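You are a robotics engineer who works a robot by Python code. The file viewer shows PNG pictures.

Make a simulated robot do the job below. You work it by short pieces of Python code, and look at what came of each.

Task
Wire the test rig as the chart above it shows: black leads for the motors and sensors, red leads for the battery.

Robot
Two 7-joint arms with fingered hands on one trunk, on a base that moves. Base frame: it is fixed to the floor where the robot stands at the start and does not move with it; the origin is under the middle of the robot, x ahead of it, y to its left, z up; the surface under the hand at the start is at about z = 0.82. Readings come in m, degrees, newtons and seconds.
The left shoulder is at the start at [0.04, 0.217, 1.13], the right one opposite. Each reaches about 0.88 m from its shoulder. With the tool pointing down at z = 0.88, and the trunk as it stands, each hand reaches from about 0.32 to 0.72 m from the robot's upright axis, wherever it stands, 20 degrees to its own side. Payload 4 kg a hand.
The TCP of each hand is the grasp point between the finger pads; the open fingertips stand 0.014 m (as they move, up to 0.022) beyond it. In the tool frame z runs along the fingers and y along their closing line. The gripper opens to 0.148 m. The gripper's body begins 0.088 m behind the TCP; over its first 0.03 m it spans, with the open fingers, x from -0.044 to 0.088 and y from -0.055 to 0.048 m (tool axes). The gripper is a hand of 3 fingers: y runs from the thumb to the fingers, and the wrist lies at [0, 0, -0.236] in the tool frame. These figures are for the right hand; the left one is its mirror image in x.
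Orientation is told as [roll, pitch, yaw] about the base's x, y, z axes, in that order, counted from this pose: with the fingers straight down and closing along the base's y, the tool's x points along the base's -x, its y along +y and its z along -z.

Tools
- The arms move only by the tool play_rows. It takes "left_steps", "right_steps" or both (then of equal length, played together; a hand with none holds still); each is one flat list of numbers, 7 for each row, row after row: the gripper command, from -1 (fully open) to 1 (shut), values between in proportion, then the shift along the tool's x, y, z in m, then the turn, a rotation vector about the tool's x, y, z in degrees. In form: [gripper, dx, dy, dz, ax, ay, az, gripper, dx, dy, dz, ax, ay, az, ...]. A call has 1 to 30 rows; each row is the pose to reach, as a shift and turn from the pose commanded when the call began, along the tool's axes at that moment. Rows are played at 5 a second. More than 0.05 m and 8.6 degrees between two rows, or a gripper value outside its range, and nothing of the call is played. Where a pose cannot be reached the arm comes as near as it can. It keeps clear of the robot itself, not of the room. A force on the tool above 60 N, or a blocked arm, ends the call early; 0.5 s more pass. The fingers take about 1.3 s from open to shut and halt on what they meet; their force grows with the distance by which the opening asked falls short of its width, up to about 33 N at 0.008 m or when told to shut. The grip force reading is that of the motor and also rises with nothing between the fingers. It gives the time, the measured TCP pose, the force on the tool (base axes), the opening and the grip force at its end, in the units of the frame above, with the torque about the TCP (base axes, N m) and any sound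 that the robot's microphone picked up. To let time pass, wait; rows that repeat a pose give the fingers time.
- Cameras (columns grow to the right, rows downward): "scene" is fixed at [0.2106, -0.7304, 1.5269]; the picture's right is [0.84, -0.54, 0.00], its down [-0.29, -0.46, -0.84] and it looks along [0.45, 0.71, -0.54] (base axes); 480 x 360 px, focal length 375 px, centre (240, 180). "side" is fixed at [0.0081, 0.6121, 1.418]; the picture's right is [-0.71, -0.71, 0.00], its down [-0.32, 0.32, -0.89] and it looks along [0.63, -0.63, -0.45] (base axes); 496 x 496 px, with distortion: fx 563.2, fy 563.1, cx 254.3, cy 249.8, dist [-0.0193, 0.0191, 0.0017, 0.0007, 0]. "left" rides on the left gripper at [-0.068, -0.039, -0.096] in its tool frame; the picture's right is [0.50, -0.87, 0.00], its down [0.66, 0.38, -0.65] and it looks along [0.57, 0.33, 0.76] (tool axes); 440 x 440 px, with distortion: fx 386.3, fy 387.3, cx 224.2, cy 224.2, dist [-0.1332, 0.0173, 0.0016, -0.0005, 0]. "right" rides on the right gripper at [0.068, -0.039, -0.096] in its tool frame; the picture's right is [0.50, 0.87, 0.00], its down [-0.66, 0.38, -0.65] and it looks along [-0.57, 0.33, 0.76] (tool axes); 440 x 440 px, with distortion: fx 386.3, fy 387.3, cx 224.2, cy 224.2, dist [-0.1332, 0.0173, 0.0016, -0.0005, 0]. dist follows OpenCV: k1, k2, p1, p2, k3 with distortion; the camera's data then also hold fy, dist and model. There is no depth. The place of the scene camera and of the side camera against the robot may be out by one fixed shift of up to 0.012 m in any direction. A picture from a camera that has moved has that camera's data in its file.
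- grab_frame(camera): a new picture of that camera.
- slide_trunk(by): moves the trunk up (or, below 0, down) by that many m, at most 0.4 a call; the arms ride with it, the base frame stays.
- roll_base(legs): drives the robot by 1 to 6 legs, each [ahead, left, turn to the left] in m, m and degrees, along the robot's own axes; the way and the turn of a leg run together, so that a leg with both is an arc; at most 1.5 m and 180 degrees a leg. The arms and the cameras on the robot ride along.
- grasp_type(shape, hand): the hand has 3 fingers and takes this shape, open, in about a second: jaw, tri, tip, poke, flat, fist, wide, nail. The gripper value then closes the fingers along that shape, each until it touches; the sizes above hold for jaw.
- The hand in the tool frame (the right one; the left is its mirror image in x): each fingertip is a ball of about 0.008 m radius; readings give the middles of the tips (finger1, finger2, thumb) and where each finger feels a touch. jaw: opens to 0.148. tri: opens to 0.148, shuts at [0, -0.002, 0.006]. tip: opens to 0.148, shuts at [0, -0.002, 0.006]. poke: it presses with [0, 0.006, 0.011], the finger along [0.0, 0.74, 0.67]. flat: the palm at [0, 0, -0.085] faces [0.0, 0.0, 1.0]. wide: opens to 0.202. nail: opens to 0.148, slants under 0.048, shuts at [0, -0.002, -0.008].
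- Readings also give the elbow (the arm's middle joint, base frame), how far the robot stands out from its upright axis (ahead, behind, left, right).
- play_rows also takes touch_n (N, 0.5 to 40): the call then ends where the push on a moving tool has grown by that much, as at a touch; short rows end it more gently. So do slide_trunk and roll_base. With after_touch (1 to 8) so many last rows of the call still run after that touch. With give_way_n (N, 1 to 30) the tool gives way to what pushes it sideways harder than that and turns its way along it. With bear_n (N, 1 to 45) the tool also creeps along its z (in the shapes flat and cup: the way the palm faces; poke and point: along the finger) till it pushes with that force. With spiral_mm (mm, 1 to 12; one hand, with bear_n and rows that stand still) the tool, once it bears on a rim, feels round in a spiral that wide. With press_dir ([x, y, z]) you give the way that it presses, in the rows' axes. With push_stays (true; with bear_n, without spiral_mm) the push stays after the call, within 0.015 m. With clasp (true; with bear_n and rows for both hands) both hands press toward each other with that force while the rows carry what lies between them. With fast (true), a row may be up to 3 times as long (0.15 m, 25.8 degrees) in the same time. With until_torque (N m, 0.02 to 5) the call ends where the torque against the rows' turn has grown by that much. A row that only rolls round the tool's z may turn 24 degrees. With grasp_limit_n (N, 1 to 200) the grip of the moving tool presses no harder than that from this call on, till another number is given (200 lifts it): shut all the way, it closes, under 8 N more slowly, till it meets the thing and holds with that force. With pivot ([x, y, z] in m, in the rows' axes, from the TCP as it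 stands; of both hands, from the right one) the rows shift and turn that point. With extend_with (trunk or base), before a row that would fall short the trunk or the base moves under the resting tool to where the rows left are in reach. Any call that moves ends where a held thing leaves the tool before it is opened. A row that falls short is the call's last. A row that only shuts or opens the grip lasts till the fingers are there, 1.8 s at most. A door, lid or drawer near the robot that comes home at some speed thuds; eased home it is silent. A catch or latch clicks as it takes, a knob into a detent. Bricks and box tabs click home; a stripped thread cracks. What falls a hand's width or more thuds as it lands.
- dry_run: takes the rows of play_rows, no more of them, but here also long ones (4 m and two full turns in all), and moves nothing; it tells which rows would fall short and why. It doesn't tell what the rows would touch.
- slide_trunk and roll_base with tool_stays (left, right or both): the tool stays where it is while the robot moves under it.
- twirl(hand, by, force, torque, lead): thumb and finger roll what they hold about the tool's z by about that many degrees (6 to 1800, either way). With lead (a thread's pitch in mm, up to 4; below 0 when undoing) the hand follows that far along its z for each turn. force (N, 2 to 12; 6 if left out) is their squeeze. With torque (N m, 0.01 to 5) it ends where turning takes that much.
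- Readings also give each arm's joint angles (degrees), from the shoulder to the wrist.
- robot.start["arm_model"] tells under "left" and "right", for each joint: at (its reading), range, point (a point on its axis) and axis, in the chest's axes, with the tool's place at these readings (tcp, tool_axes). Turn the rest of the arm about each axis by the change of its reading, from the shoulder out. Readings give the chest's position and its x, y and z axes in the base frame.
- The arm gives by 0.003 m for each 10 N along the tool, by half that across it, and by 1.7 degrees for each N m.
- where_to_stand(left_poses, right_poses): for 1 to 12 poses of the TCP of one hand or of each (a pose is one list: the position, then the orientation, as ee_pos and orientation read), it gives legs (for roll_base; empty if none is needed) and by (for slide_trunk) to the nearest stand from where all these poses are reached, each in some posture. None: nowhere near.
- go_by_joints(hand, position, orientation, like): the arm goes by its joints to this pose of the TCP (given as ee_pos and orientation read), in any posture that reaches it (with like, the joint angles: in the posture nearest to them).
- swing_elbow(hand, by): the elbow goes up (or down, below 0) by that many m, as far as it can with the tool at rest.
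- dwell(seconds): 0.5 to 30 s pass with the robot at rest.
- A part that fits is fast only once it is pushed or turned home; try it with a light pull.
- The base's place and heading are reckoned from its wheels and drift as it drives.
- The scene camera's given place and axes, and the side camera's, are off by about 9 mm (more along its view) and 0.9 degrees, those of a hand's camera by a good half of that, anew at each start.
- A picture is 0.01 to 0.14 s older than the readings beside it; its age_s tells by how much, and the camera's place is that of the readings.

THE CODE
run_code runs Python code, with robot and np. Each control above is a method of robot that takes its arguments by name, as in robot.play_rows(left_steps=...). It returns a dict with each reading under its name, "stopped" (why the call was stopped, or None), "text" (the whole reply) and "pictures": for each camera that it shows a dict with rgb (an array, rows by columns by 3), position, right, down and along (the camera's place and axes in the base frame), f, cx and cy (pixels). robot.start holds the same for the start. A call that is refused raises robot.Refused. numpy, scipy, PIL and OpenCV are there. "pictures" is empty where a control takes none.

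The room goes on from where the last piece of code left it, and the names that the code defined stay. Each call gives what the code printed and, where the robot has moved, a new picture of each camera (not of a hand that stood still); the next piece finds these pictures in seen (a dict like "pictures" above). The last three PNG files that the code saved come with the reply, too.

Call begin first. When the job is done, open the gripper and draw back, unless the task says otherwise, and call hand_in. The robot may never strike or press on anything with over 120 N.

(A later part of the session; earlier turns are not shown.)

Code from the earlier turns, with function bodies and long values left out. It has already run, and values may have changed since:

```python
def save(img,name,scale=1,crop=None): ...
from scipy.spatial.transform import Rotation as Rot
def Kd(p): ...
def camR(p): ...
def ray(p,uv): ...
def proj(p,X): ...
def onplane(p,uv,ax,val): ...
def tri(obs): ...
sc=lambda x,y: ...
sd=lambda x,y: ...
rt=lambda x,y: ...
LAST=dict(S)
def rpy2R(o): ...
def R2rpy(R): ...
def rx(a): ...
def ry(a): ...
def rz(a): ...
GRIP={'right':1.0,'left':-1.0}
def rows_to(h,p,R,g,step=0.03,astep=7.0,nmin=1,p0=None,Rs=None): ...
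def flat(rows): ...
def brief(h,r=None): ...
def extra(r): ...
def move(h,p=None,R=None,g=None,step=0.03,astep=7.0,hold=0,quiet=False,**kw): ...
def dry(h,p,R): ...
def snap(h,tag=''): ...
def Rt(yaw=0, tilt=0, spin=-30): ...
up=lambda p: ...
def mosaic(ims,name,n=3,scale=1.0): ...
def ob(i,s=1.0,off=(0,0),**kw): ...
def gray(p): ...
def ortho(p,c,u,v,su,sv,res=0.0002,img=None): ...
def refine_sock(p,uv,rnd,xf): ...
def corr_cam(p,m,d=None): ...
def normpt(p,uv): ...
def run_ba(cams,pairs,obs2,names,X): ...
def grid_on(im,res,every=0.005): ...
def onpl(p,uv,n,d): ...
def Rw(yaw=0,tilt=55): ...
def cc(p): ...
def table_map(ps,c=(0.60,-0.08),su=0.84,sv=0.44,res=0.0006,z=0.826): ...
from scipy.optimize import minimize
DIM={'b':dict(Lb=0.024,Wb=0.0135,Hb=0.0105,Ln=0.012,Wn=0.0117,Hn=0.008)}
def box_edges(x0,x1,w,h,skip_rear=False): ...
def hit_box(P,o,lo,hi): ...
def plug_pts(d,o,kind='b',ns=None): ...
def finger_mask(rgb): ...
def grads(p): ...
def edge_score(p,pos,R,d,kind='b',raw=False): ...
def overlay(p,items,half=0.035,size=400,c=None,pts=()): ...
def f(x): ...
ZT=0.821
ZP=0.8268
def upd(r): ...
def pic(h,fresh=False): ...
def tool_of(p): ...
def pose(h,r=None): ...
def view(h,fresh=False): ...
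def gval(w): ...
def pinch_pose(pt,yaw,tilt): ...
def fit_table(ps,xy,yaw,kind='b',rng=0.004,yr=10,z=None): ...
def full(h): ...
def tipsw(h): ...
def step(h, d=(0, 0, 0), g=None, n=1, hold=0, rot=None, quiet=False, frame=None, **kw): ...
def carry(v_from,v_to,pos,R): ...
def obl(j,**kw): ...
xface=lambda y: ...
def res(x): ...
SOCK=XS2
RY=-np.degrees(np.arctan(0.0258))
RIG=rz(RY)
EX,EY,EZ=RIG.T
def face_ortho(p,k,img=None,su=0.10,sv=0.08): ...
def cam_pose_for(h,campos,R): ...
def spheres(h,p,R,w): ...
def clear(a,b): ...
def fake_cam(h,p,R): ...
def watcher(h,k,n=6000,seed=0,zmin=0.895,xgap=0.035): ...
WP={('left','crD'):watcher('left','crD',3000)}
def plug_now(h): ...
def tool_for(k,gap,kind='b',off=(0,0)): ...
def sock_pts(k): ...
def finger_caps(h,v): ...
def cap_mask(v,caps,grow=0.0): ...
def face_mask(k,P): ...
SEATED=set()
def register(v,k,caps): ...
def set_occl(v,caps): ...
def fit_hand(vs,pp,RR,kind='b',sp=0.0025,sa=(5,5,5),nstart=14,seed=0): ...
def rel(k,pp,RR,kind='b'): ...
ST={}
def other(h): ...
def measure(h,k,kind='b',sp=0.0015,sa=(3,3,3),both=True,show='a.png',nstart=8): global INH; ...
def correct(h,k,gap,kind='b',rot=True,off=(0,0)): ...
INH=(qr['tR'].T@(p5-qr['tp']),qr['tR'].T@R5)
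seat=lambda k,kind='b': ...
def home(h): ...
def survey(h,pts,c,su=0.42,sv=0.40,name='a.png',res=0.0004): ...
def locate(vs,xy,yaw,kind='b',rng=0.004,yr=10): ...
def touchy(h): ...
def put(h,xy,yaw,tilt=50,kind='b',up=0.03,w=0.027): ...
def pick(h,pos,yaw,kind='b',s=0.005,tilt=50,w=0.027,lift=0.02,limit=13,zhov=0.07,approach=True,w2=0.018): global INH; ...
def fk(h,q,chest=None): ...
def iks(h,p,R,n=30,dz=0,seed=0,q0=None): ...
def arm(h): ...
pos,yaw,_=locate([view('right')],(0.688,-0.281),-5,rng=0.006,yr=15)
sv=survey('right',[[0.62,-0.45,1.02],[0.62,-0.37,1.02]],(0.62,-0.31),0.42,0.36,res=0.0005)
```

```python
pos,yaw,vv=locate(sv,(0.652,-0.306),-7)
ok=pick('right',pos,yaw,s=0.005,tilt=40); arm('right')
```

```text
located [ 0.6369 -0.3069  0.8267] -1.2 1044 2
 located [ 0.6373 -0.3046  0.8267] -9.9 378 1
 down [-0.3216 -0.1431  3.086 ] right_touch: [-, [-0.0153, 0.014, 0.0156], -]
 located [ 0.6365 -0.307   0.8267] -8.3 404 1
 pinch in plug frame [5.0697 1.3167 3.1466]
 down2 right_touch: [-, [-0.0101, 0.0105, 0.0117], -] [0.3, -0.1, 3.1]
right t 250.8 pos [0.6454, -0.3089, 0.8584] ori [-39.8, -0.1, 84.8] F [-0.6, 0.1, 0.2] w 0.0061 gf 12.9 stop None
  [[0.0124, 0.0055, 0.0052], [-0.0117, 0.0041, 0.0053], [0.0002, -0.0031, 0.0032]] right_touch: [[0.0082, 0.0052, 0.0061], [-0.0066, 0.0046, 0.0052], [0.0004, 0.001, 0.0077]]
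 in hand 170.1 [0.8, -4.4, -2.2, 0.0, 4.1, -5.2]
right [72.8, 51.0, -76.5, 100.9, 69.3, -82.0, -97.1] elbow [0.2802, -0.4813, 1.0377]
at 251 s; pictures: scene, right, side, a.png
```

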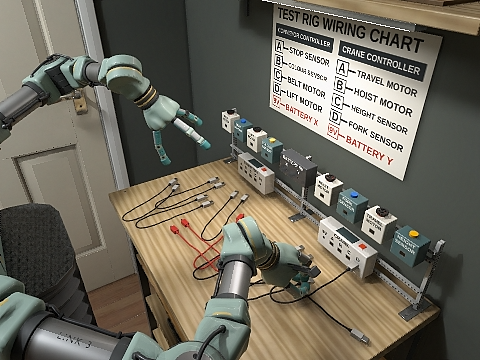

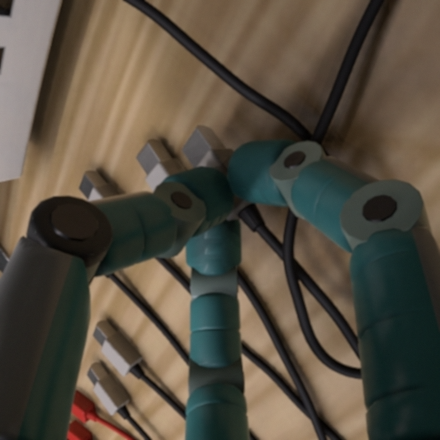

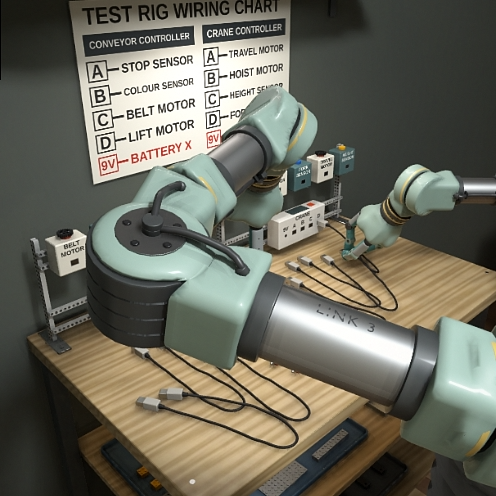

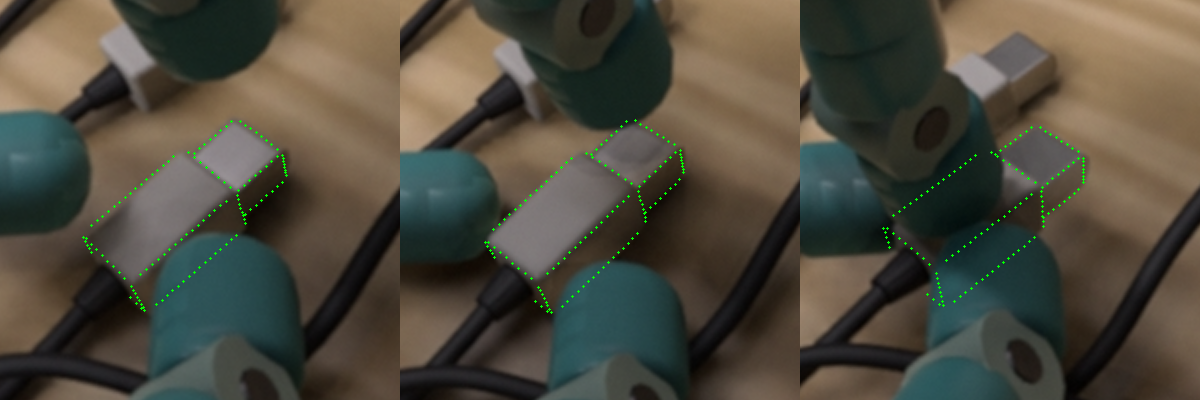

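```python
def goto_watch(h,k):
    if (h,k) not in WP: WP[(h,k)]=watcher(h,k,3000)
    r=move(h,*WP[(h,k)],g=-1,hold=1,quiet=True)
def approach(h,k,kind='b',gap=0.012,high=0.025):
    p,R=tool_for(k,gap,kind)
    pc,Rc=pose(h)
    r=move(h,[pc[0],pc[1],max(pc[2],min(p[2]+high,pc[2]+0.06))],step=0.01,quiet=True,touch_n=5)
    if r['stopped']: return False
    r=move(h,p-EX*0.015+EZ*high,R,step=0.01,astep=4,quiet=True,touch_n=5)
    if r['stopped']: return False
    r=move(h,p,R,step=0.005,hold=2,touch_n=5); return not r['stopped']
def align(h,k,kind='b',gap=0.004):
    measure(h,k,kind,0.0025,(5,5,5),show=None,nstart=14); ims=ST['im']
    correct(h,k,gap+0.001,kind)
    measure(h,k,kind,show=None); mosaic(ims+ST['im'],'a.png',4,0.7)
goto_watch('left','crC')
if approach('right','crC'): align('right','crC')
```

```text
crC cost 1.49 [-0.0979  0.1311  0.0982 62.634  54.6646 95.9465] cam-T [-0.1246  0.2522  0.0952] uv [266.2207  47.8892]
right t 262.2 pos [0.7287, -0.3208, 0.8808] ori [-47.9, 0.3, 94.0] F [-0.1, 1.2, 0.7] w 0.0061 gf 13.6 stop None
 ncc [0.91, 0.8] sh [[0.5, -1.3, -0.5], [-0.7, -0.4, -0.1]] fit [(402.2, [1.1, 0.5, -1.6, -1.6, 2.4, -6.0]), (401.8, [1.1, 0.5, -1.6, -1.4, 1.8, -6.8])]
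 tip [-11.66   0.27  -1.59] ang [-1.6  2.4 -5.8]
right t 263.5 pos [0.7341, -0.3247, 0.8808] ori [-50.4, -1.0, 99.5] F [-1.2, 0.7, 0.6] w 0.006 gf 13.3 stop None
 ncc [0.89, 0.77] sh [[-0.1, -0.5, -0.5], [-0.5, -0.2, -0.1]] fit [(429.1, [-0.0, 0.1, 0.1, 1.3, -0.4, -0.8]), (429.1, [-0.0, 0.1, 0.0, 1.4, -0.5, -0.8])]
 tip [-5.1  -0.18 -0.84] ang [ 1.3 -0.1 -1.1]
at 264 s; pictures: scene, right, left, side, a.png
```

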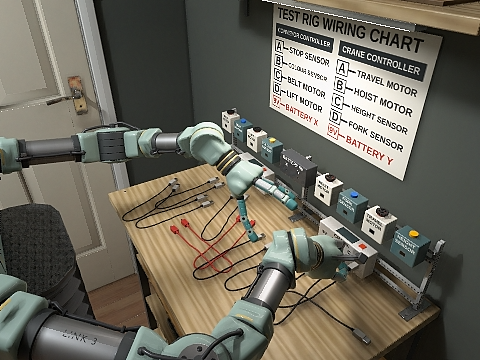

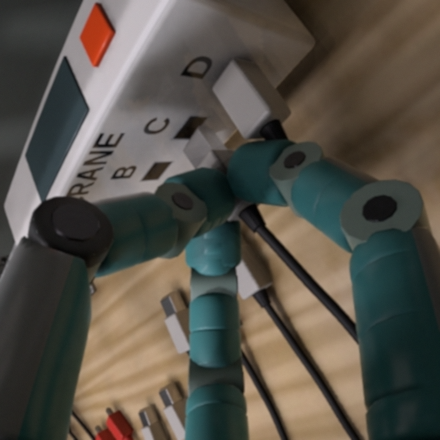

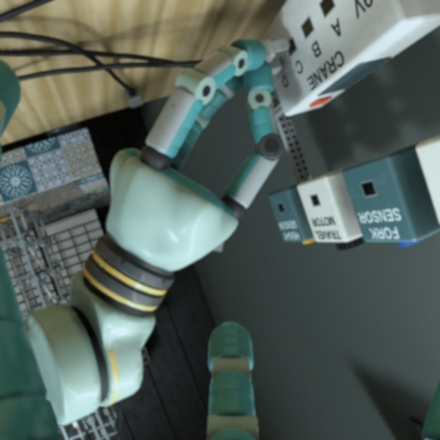

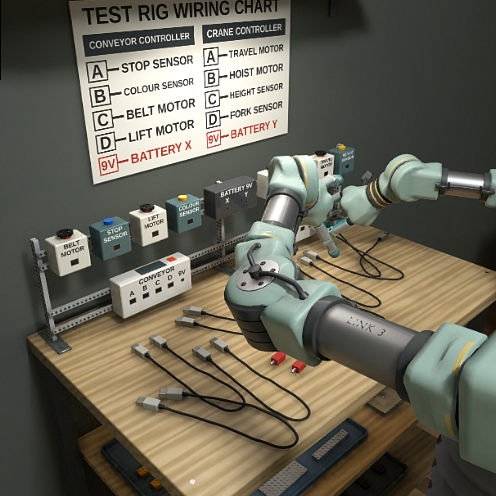

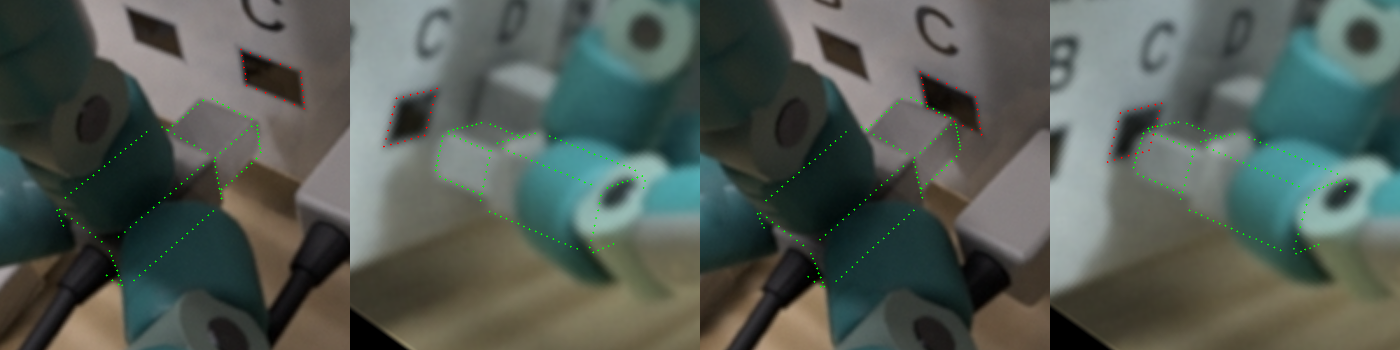

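```python
def tip_now(h,k,kind='b'):
    # mean of picture pose and reading, with the registration offset of the last measurement
    p=(pose(h)[0]+np.array(LAST[h+'_ee_pos']))/2+ST['off']; R=pose(h)[1]
    return rel(k,p+R@INH[0],R@INH[1],kind)[0]
def look2(h,k,kind='b',name='a.png',seated=False):
    vs=[view(h),view(other(h),True)]; caps=finger_caps(h,vs[0]); qs=[register(v,k,caps) for v in vs]
    q=qs[0]; it=seat(k,kind) if seated else (q['tp']+q['tR']@INH[0],q['tR']@INH[1],DIM[kind],kind)
    mosaic([overlay(v,[it],0.035,450,pts=[] if seated else [(sock_pts(k),(255,0,0))]) for v in qs],name,2)
def feed(h,k,kind='b',depth=0.013,touch=4):
    ST['off']=ST['tp']-(pose(h)[0]+np.array(LAST[h+'_ee_pos']))/2
    correct(h,k,0.003,kind,rot=False)
    r=step(h,EX*(0.003+depth),n=int((0.003+depth)/0.001),touch_n=touch,quiet=True)
    print(' fed to',tip_now(h,k,kind).round(1),'F',LAST[h+'_contact_force'],'stopped' if r['stopped'] else '',heard(r),touchy(h))
def heard(r): return [l for l in r['text'].split('\n') if l.startswith('heard')]
feed('right','crC'); look2('right','crC')
```

```text
right t 264.4 pos [0.7373, -0.3242, 0.8809] ori [-50.4, -0.9, 99.5] F [-1.1, -0.4, -0.2] w 0.006 gf 13.1 stop None
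 fed to [2.  0.1 0.4] F [-0.6, 0.4, 1.1] stopped [] right_touch: [[0.0111, 0.0051, 0.0046], [-0.0056, 0.004, 0.005], [0.0004, 0.0011, 0.0067]]
at 266 s; pictures: scene, right, side, a.png
```

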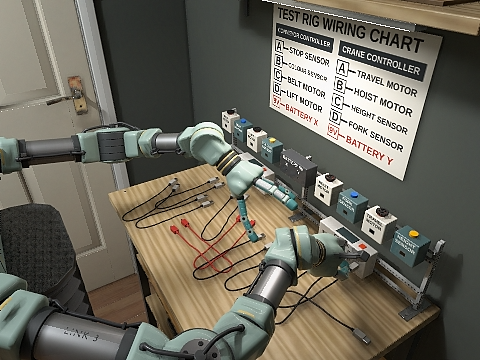

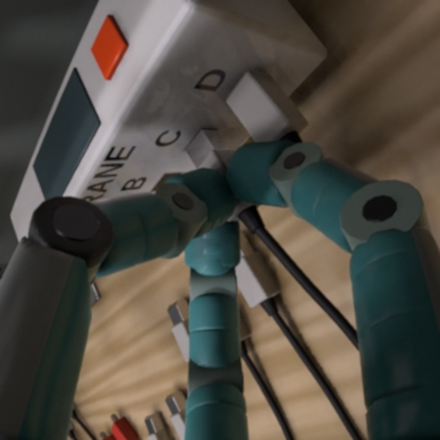

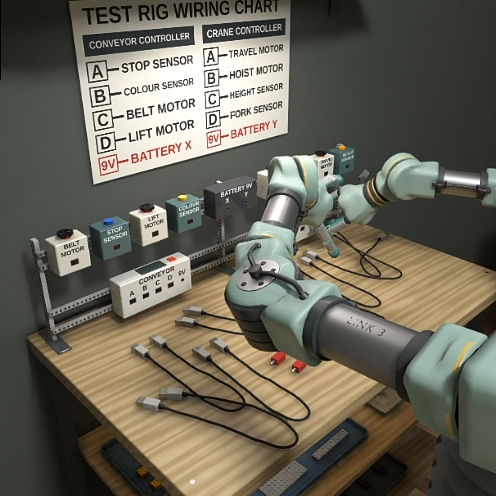

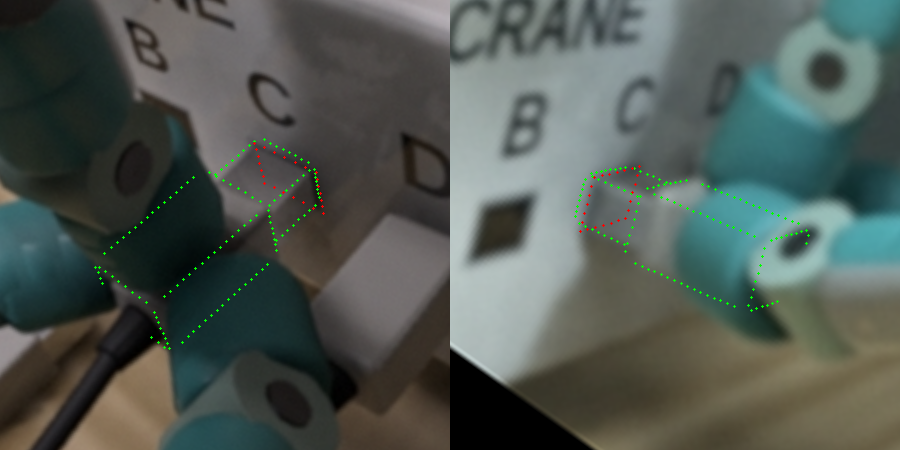

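```python
def swing(h,k,rot,extra_d=(0,0,0),n=4,**kw):
    p=(pose(h)[0]+np.array(LAST[h+'_ee_pos']))/2+ST['off']; c=SOCK[k]+EX*0.001
    A=Rot.from_rotvec(rot,degrees=True).as_matrix()
    return step(h,c+A@(p-c)-p+np.array(extra_d),n=n,hold=1,rot=rot,quiet=True,**kw)
def push(h,k,d,touch,kind='b'):
    r=step(h,EX*d,n=int(np.ceil(abs(d)/0.0008)),touch_n=touch,quiet=True)
    print(' pushed to',tip_now(h,k,kind).round(1),'F',LAST[h+'_contact_force'],'stopped' if r['stopped'] else '',heard(r),touchy(h)); return r
swing('right','crC',[0,0,-7]); print(LAST['right_contact_force'],touchy('right'),tip_now('right','crC'))
push('right','crC',0.011,5); look2('right','crC')
```

```text
[-0.2, -0.2, 0.8] right_touch: [[0.0077, 0.0052, 0.0055], [-0.0063, 0.004, 0.0051], [-0.0002, 0.0008, 0.0077]] [ 1.4166 -0.3505 -0.1449]
 pushed to [ 6.5 -0.8  0.2] F [-1.9, -0.4, 1.2] stopped [] right_touch: [[0.0094, 0.005, 0.0063], [-0.0055, 0.0042, 0.0052], [0.0009, 0.0001, 0.008]]
at 270 s; pictures: scene, right, side, a.png
```

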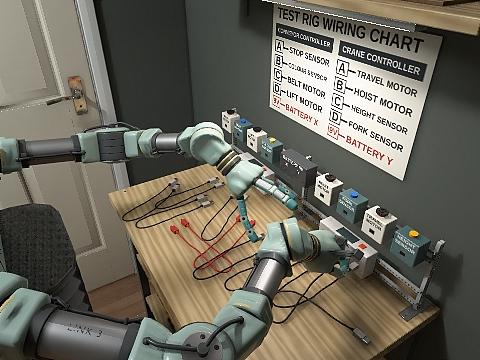

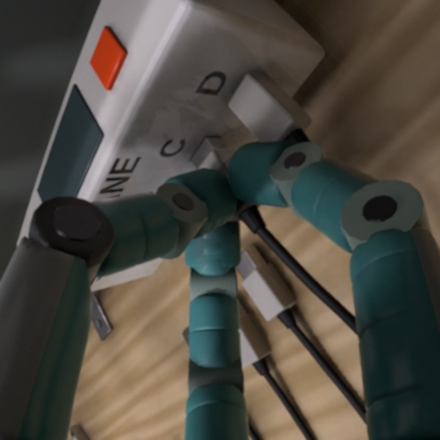

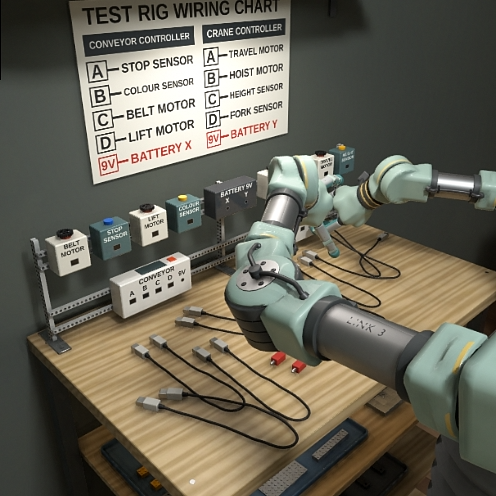

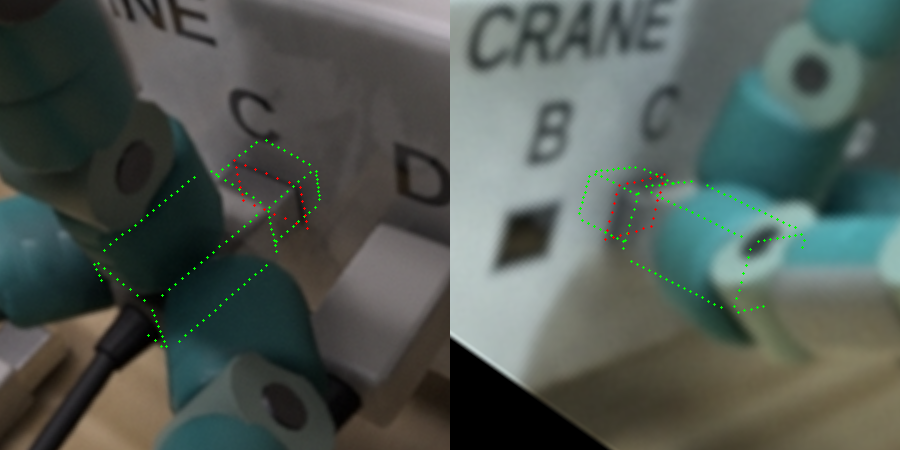

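```python
push('right','crC',0.009,12); print(LAST['right_torque'],LAST['right_fingertips']); look2('right','crC')
```

```text
pushed to [8.  0.2 0.5] F [-5.6, -0.8, 1.6] stopped [] right_touch: [[0.0092, 0.0052, 0.0059], [-0.0055, 0.0036, 0.0049], [-0.0002, 0.0022, 0.0067]]
[-0.05, 0.04, -0.1] [[0.0123, 0.006, 0.0047], [-0.0104, 0.0031, 0.0064], [-0.0005, -0.0013, 0.0027]]
at 273 s; pictures: scene, side, a.png
```

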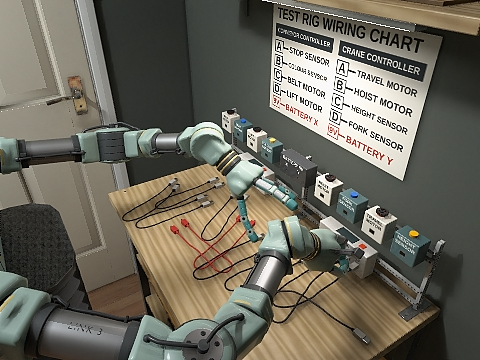

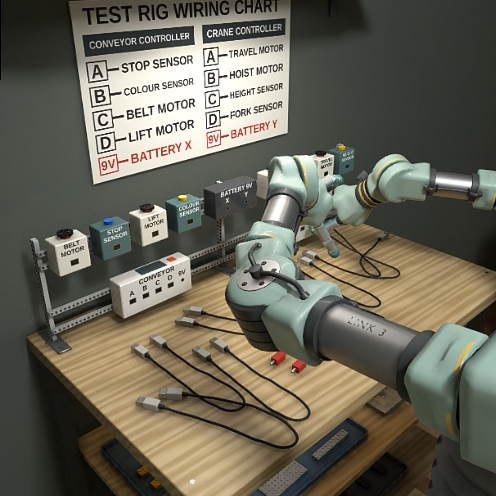

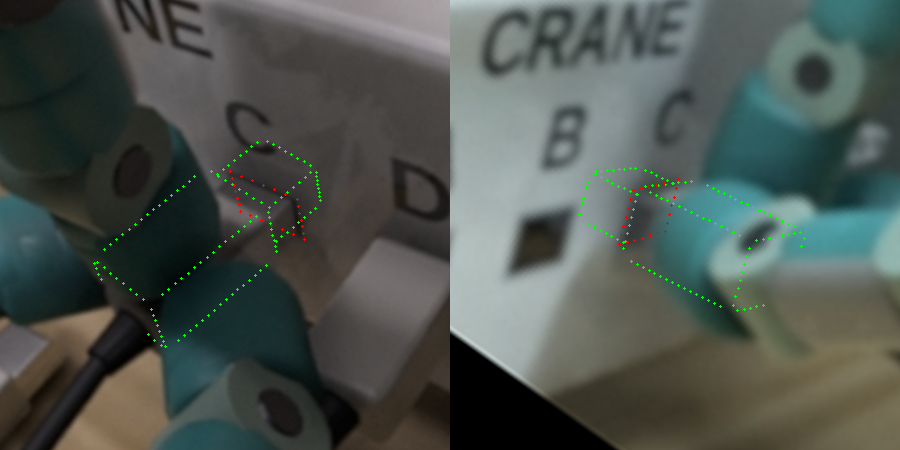

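```python
step('right',-EX*0.003,n=3,hold=1,quiet=True); print(LAST['right_contact_force'])
step('right',(0,0,0),g=gval(0.018),hold=3,quiet=True); print(LAST['right_contact_force'],touchy('right'))
step('right',-EX*0.016+EZ*0.002,n=8,hold=1,quiet=True); print(LAST['right_contact_force'],touchy('right'))
def fit_sock(h,k,depth,kind='b',name='a.png',both=True):
    d=DIM[kind]; vs=[view(h)]+([view(other(h),True)] if both else []); caps=finger_caps(h,vs[0])
    qs=[register(v,k,caps+[(SOCK[k],SOCK[k]-EX*0.04,0.01)]) for v in vs]
    for q in qs: set_occl(q,caps)
    db=dict(d); 
    def mk(x):
        R=RIG@Rot.from_rotvec([x[3]*2,x[1]*2,x[2]*2],degrees=True).as_matrix()
        return SOCK[k]-R@[d['Lb']+d['Ln']-x[0]/1000,0,0],R
    def sc(x):
        p,R=mk(x); s=0
        for q in qs:
            P,T,vis=plug_pts(d,R.T@(q['position']-p),kind); keep=((p+P[vis]@R.T)-SOCK[k])@EX<0.0003
            e=edge_score(q,p,R,d,kind,raw=True); s+=(e*(keep&(P[vis][:,0]<=d['Lb']+1e-6))).sum()
        return -s+0.5*(x[1:]**2).sum()
    c=sorted([(sc(np.array([a,b,c,0.])),a,b,c) for a in np.arange(max(1,depth-5),min(12.1,depth+5),1.) for b in(-6,-4,-2,0,2) for c in(-3,-1.5,0,1.5,3)])[:3]
    s=min([minimize(sc,[*k_[1:],0],method='Nelder-Mead',options=dict(maxfev=150,initial_simplex=np.array([*k_[1:],0])+np.vstack([np.zeros(4),np.eye(4)*0.5]))) for k_ in c],key=lambda s:s.fun)
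    p,R=mk(s.x); ST.update(sp=p,sR=R,tp=qs[0]['tp'],tR=qs[0]['tR'])
    print(' in socket: depth %.1f pitch %.1f yaw %.1f roll %.1f'%(s.x[0],s.x[1]*2,s.x[2]*2,s.x[3]*2),'ncc',[round(float(q['ncc']),2) for q in qs])
    ST['im']=[overlay(q,[(p,R,d,kind)],0.035,450) for q in qs]
    if name: mosaic(ST['im'],name,2)
    return s.x[0]
fit_sock('right','crC',6)
```

```text
[1.3, -1.4, 1.6]
[0.6, 0.7, 1.8] right_touch: [[0.0202, 0.011, 0.0047], -, -]
[-0.3, 1.1, 0.6] None
 in socket: depth 5.9 pitch -2.4 yaw -7.2 roll -4.4 ncc [0.88, 0.8]
at 277 s; pictures: scene, right, side, a.png
```

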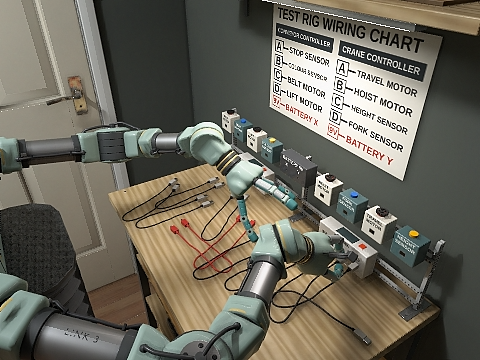

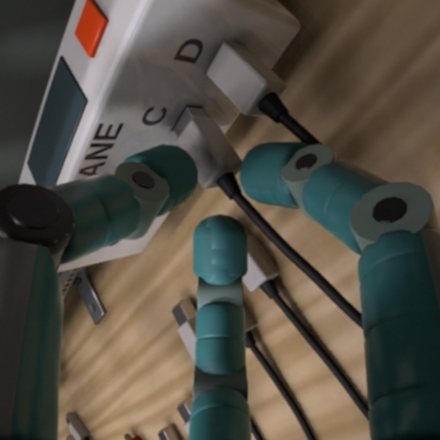

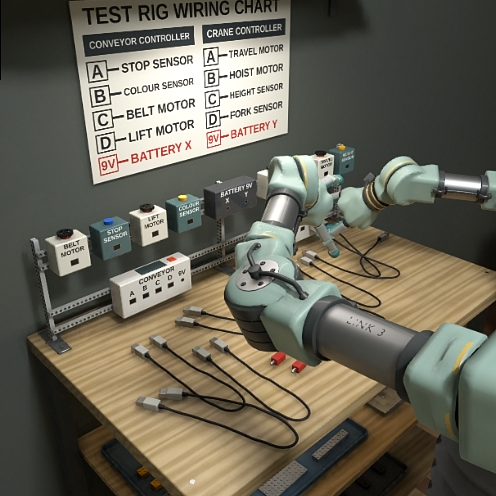

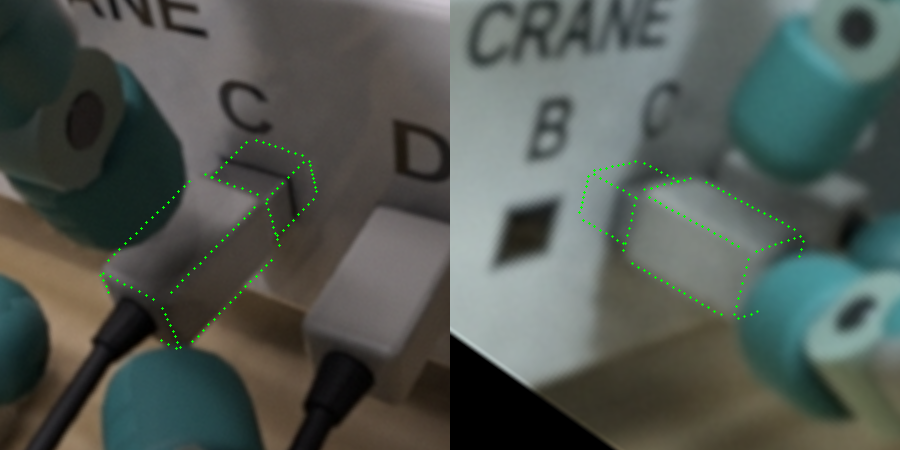

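```python
FORK=np.array([0,0.00625,0.006])
def fork(h,k,kind='b',hyaw=-6,tilt=50,w=0.009,force=16,side=0.0005):
    d=DIM[kind]; R=Rw(RY+hyaw,tilt)
    a=ST['sp']-ST['sR'][:,0]*0.010+EZ*0.001
    dp=a-R@FORK-ST['tp']; rot=Rot.from_matrix(R@ST['tR'].T).as_rotvec(degrees=True)
    step(h,dp,rot=rot,n=int(max(3,np.linalg.norm(dp)/0.003,np.linalg.norm(rot)/3)),hold=1,quiet=True)
    step(h,g=gval(w),hold=3,quiet=True); print(' fork set',LAST[h+'_contact_force'],LAST[h+'_fingertips'],touchy(h))
    b=SOCK[k]-EX*(d['Lb']+0.0064)+EZ*0.001+EY*side*(-np.sign(hyaw))
    v=b-a; L=np.linalg.norm(v); n=int(L/0.0008)+1
    R_=rpy2R(LAST[h+'_orientation'])
    rows=[[GRIP[h],*(R_.T@(v*i/n)),0,0,0] for i in range(1,n+1)]+[[GRIP[h],*(R_.T@(v+EX*0.0008*i)),0,0,0] for i in range(1,9)]
    p0=pose(h)[0]
    r=upd(robot.play_rows(**{h+'_steps':flat(rows)},touch_n=force))
    print(' fork went',(RIG.T@(pose(h)[0]-p0)*1000).round(1),'of',(RIG.T@v*1000).round(1),'F',LAST[h+'_contact_force'],'stopped' if r['stopped'] else '',heard(r),touchy(h))
    return r
fork('right','crC')
fit_sock('right','crC',10)
```

```text
fork set [-0.5, 0.9, -0.2] [[0.012, 0.0071, 0.0068], [-0.012, 0.007, 0.0073], [-0.0002, -0.012, 0.0056]] None
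 fork went [12.9 -3.6  3.7] of [ 8.6 -4.3  1.8] F [-5.3, 0.9, 1.2]  [] right_touch: [[0.007, 0.0071, 0.006], [-0.0069, 0.0061, 0.0076], -]
 in socket: depth 6.9 pitch -2.6 yaw 0.6 roll -1.3 ncc [0.71, 0.8]
at 286 s; pictures: scene, right, side, a.png
```

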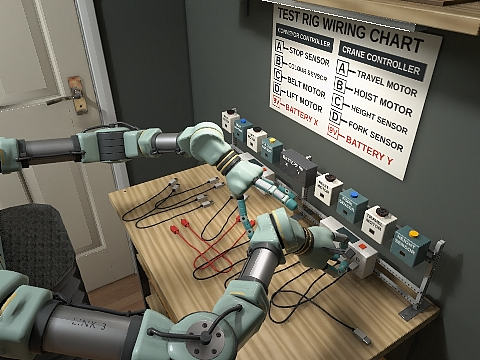

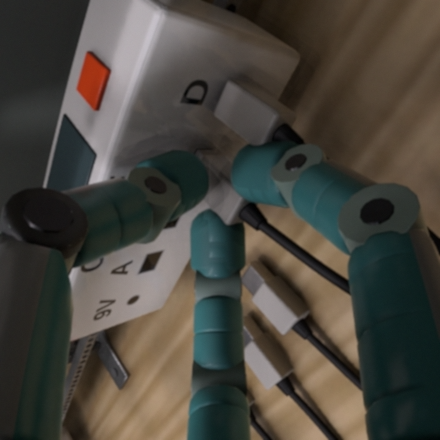

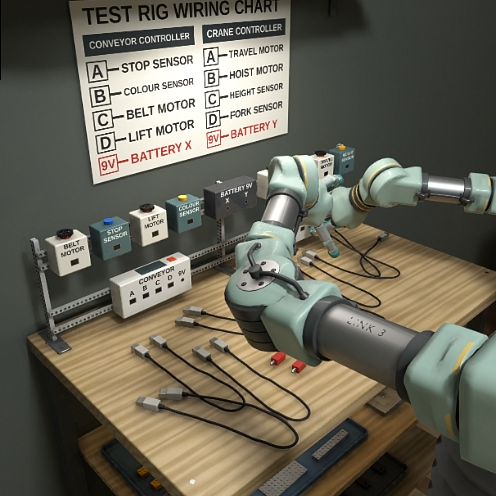

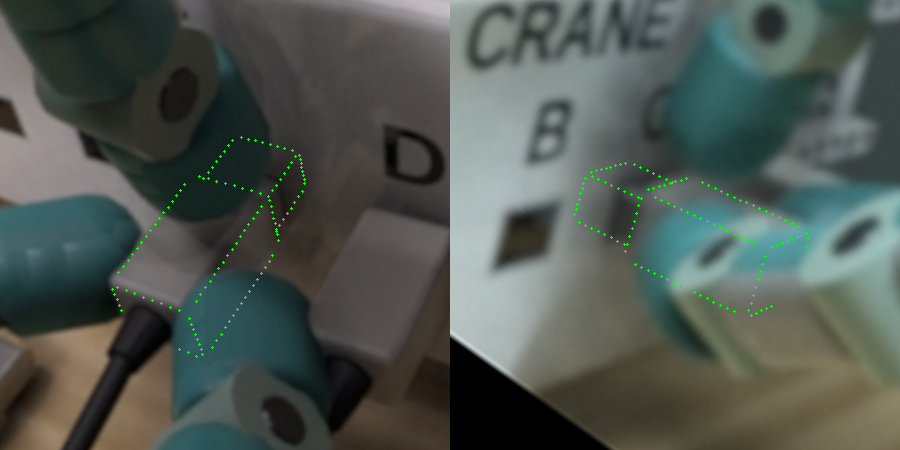

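```python
step('right',g=1.0,hold=3,grasp_limit_n=14,quiet=True); print(LAST['right_contact_force'],LAST['right_fingertips'],touchy('right'))
p0=pose('right')[0]
r=step('right',EX*0.008,n=10,touch_n=12,quiet=True)
print((RIG.T@(pose('right')[0]-p0)*1000).round(1),LAST['right_contact_force'],r['stopped'],heard(r),LAST['right_fingertips'],touchy('right'))
fit_sock('right','crC',10)
```

```text
[-1.0, 0.2, 2.5] [[0.0123, 0.0047, 0.0066], [-0.0122, 0.0055, 0.0062], [0.0008, -0.0029, 0.0052]] right_touch: [[0.0069, 0.0047, 0.0061], [-0.0065, 0.0042, 0.0063], [-0.0004, -0.0008, 0.0089]]
[4.4 1.8 1.5] [-10.9, 2.0, 4.0] None [] [[0.0123, 0.0047, 0.0066], [-0.0122, 0.0055, 0.0062], [0.0007, -0.002, 0.0036]] right_touch: [[0.0099, 0.0062, 0.0053], [-0.007, 0.0062, 0.007], [-0.0005, 0.0005, 0.0086]]
 in socket: depth 11.1 pitch -0.5 yaw -3.5 roll 1.0 ncc [0.79, 0.48]
at 290 s; pictures: scene, right, side, a.png
```

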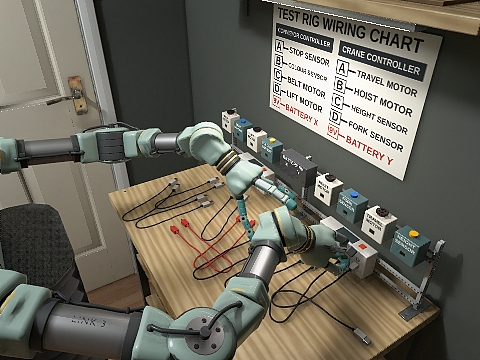

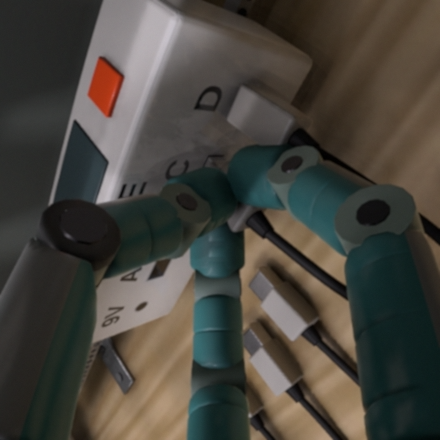

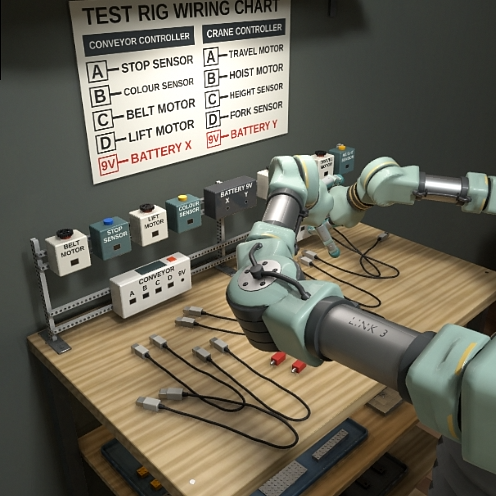

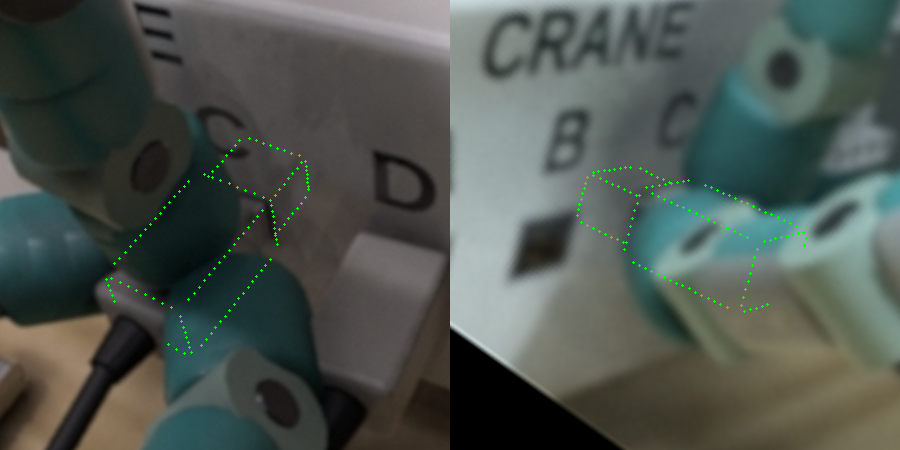

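```python
step('right',-EX*0.004,n=3,hold=1,quiet=True); print(LAST['right_contact_force'])
step('right',(0,0,0),g=gval(0.018),hold=3,quiet=True)
step('right',-EX*0.018+EZ*0.001,n=8,hold=1,quiet=True); print(LAST['right_contact_force'],touchy('right'))
dep=fit_sock('right','crC',7,name=None); ims=ST['im']
def fork_set(h,k,kind='b',hyaw=-6,tilt=58,w=0.004,back=0.012):
    d=DIM[kind]; R=Rw(RY+hyaw,tilt); F=np.array([0,(w+0.016)/4,0.006])
    a=ST['sp']-ST['sR'][:,0]*back+EZ*0.0005
    dp=a-R@F-ST['tp']; rot=Rot.from_matrix(R@ST['tR'].T).as_rotvec(degrees=True)
    step(h,dp,rot=rot,n=int(max(3,np.linalg.norm(dp)/0.003,np.linalg.norm(rot)/3)),hold=1,quiet=True)
    step(h,g=gval(w),hold=5,quiet=True,grasp_limit_n=25); print(' fork set',LAST[h+'_contact_force'],LAST[h+'_finger_force'],LAST[h+'_fingertips'],touchy(h))
    ST['fa']=a
fork_set('right','crC')
fit_sock('right','crC',dep,name=None); mosaic(ims+ST['im'],'a.png',4,0.75)
```

```text
[-3.5, 1.8, 4.0]
[0.9, 0.2, 0.2] None
 in socket: depth 8.6 pitch -0.5 yaw -1.3 roll -3.0 ncc [0.87, 0.77]
 fork set [-1.3, 0.4, 0.3] 4.5 [[0.0083, 0.0045, 0.0056], [-0.009, 0.0041, 0.0053], [0.0, -0.0076, 0.0045]] right_touch: [[0.0037, 0.0014, 0.0081], [-0.0031, 0.0022, 0.008], [-0.0003, -0.0074, 0.0113]]
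 in socket: depth 11.3 pitch 2.1 yaw -1.1 roll -2.5 ncc [0.9, 0.8]
at 298 s; pictures: scene, right, side, a.png
```

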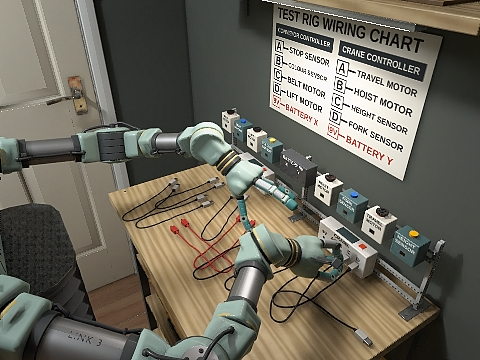

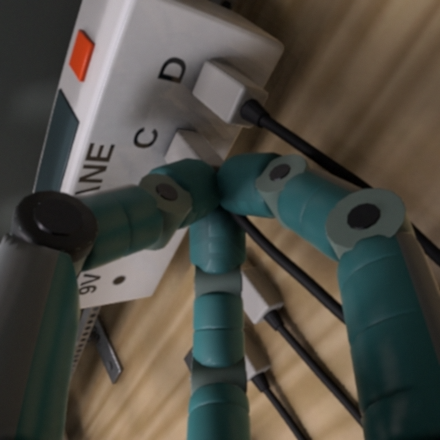

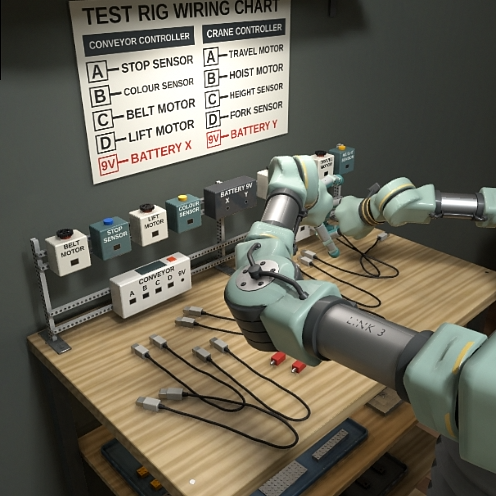

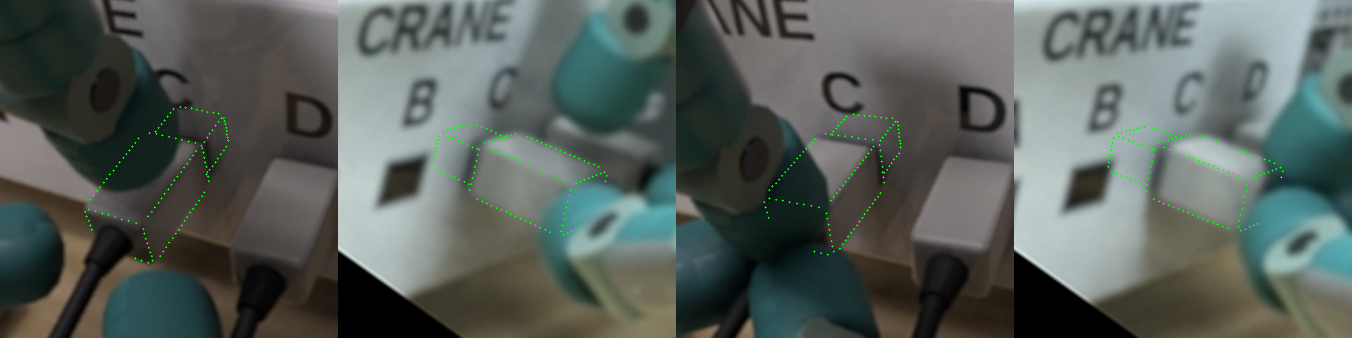

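```python
def shove(h,d=0.012,touch=16):
    p0=pose(h)[0]
    r=step(h,EX*d,n=int(d/0.0008),touch_n=touch,quiet=True)
    print(' shove',(RIG.T@(pose(h)[0]-p0)*1000).round(1),LAST[h+'_contact_force'],'stopped' if r['stopped'] else '',heard(r),LAST[h+'_fingertips'],touchy(h)); return r
r=shove('right')
look2('right','crC',seated=True)
```

```text
>> heard: snap
 shove [ 7.1 -0.   0.7] [-14.7, 0.1, 3.6]  ['heard: snap'] [[0.0092, 0.0048, 0.0041], [-0.0081, 0.0059, 0.005], [-0.0005, -0.0049, 0.0019]] right_touch: [[0.0033, 0.0052, 0.0061], [-0.0042, 0.0053, 0.0089], [-0.0009, -0.0034, 0.0089]]
at 302 s; pictures: scene, right, side, a.png
```

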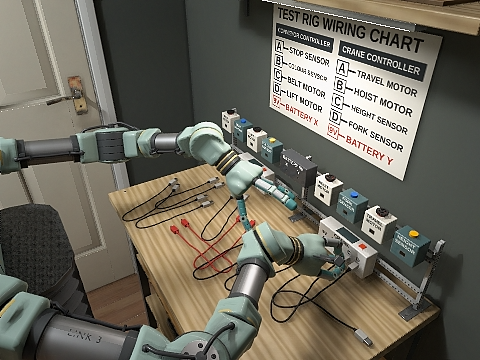

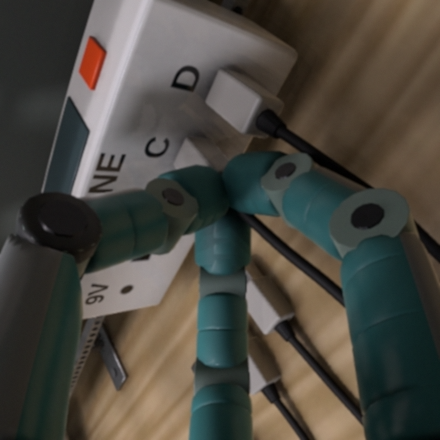

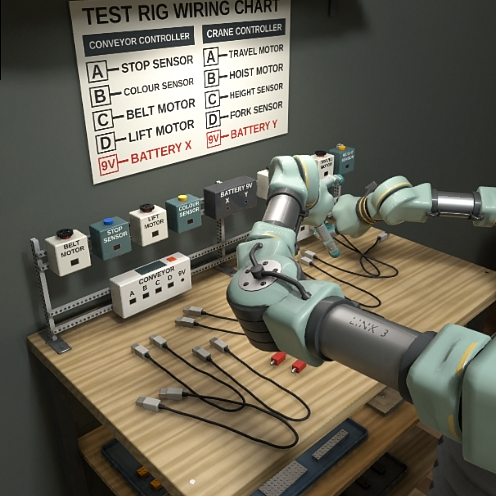

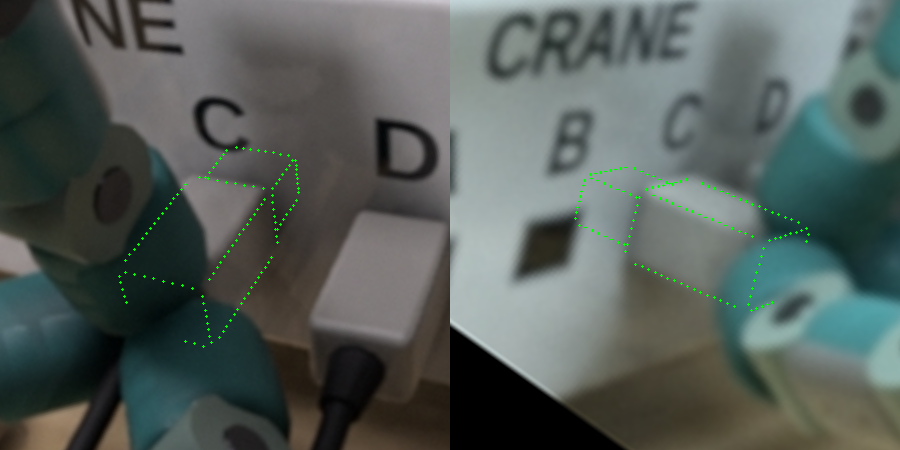

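```python
def leave(h,k,kind='b',back=0.005,name='b.png'):
    step(h,-EX*back,n=3,hold=1,quiet=True); print(' eased',LAST[h+'_contact_force'])
    step(h,(0,0,0),g=gval(0.019),hold=3,quiet=True)
    step(h,-EX*0.010+EZ*0.004,n=5,quiet=True,touch_n=5)
    r=step(h,-EX*0.016+EZ*0.036,n=8,hold=1,quiet=True,touch_n=5); print(' left',LAST[h+'_contact_force'],r['stopped'])
    dep=fit_sock(h,k,10,kind,name=name); SEATED.add(k)
leave('right','crC')
home('left')
move('right',[0.66,-0.36,1.0],Rw(0,45),quiet=True)
sv=survey('right',[[0.62,-0.45,1.02],[0.62,-0.33,1.02]],(0.62,-0.29),0.46,0.36,res=0.0005)
```

```text
eased [-6.2, -0.3, 1.5]
 left [0.1, 0.3, 0.5] None
 in socket: depth 11.2 pitch 0.4 yaw 1.1 roll -3.6 ncc [0.91, 0.83]
at 317 s; pictures: scene, right, left, side, b.png, a.png
```

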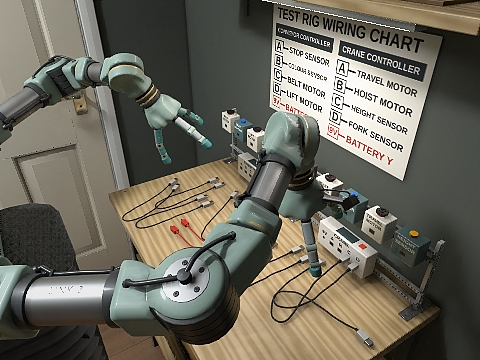

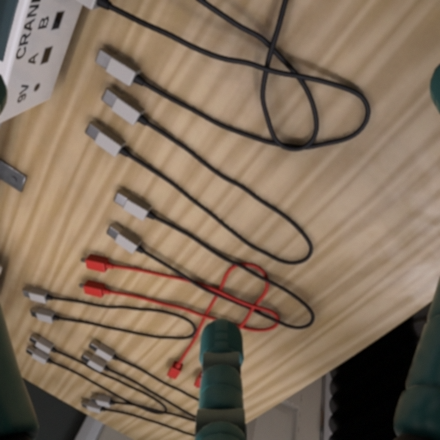

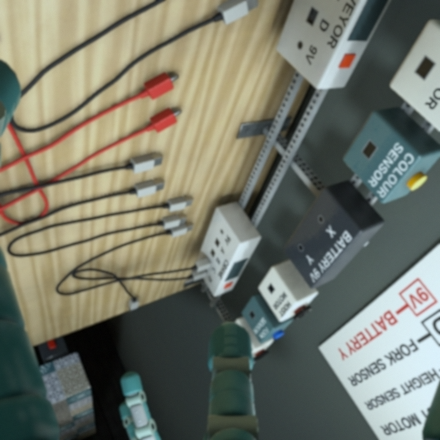

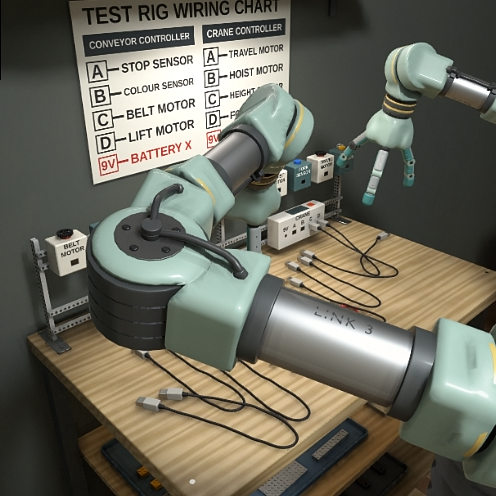

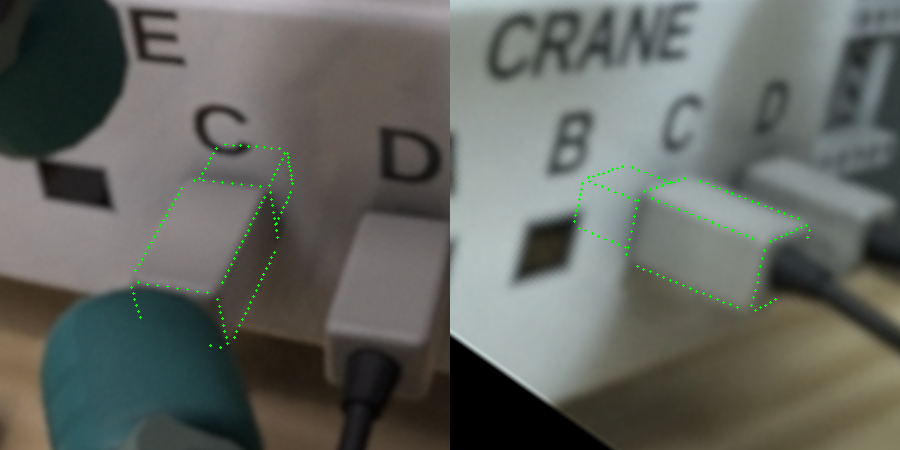

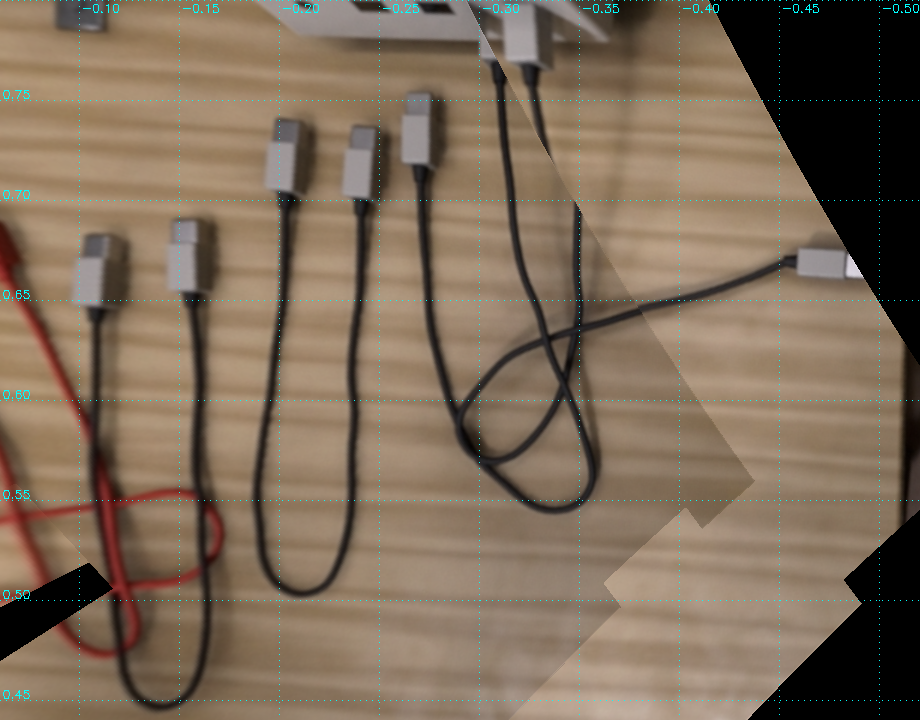

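```python
def drag(h,xy,yaw,to,tilt=45,top=None,f=2.0):
    top=top or ZT+DIM['b']['Hb']; F=np.array([0,0.0045,0.0055]); R=Rw(yaw,tilt)
    a=np.array([xy[0],xy[1],top+0.008])
    move(h,a+[-0.015,0,0.07]-R@F,R,g=gval(0.003),quiet=True,hold=2)
    move(h,a+[0,0,0.008]-R@F,R,step=0.01,quiet=True,hold=1)
    r=step(h,(0,0,-0.014),n=10,touch_n=f,quiet=True); print(' drag touch at',(pose(h)[0]+R@F-a)*1000,touchy(h))
    step(h,(0,0,-0.0005),quiet=True)
    d=np.array([to[0]-xy[0],to[1]-xy[1],0]); r=step(h,d,n=int(np.linalg.norm(d)/0.005)+1,hold=2,quiet=True); print(LAST[h+'_contact_force'],touchy(h))
    step(h,(0,0,0.05),n=6,quiet=True)
drag('right',(0.712,-0.241),0,(0.615,-0.235))
sv=survey('right',[[0.62,-0.36,1.02]],(0.62,-0.27),0.36,0.36,res=0.0006)
```

```text
drag touch at [-1.4389 -0.2703  1.0855] right_touch: [[0.0041, 0.0061, 0.0128], [-0.0037, 0.0069, 0.014], -]
[0.0, -1.1, -0.2] None
at 333 s; pictures: scene, right, side, a.png
```

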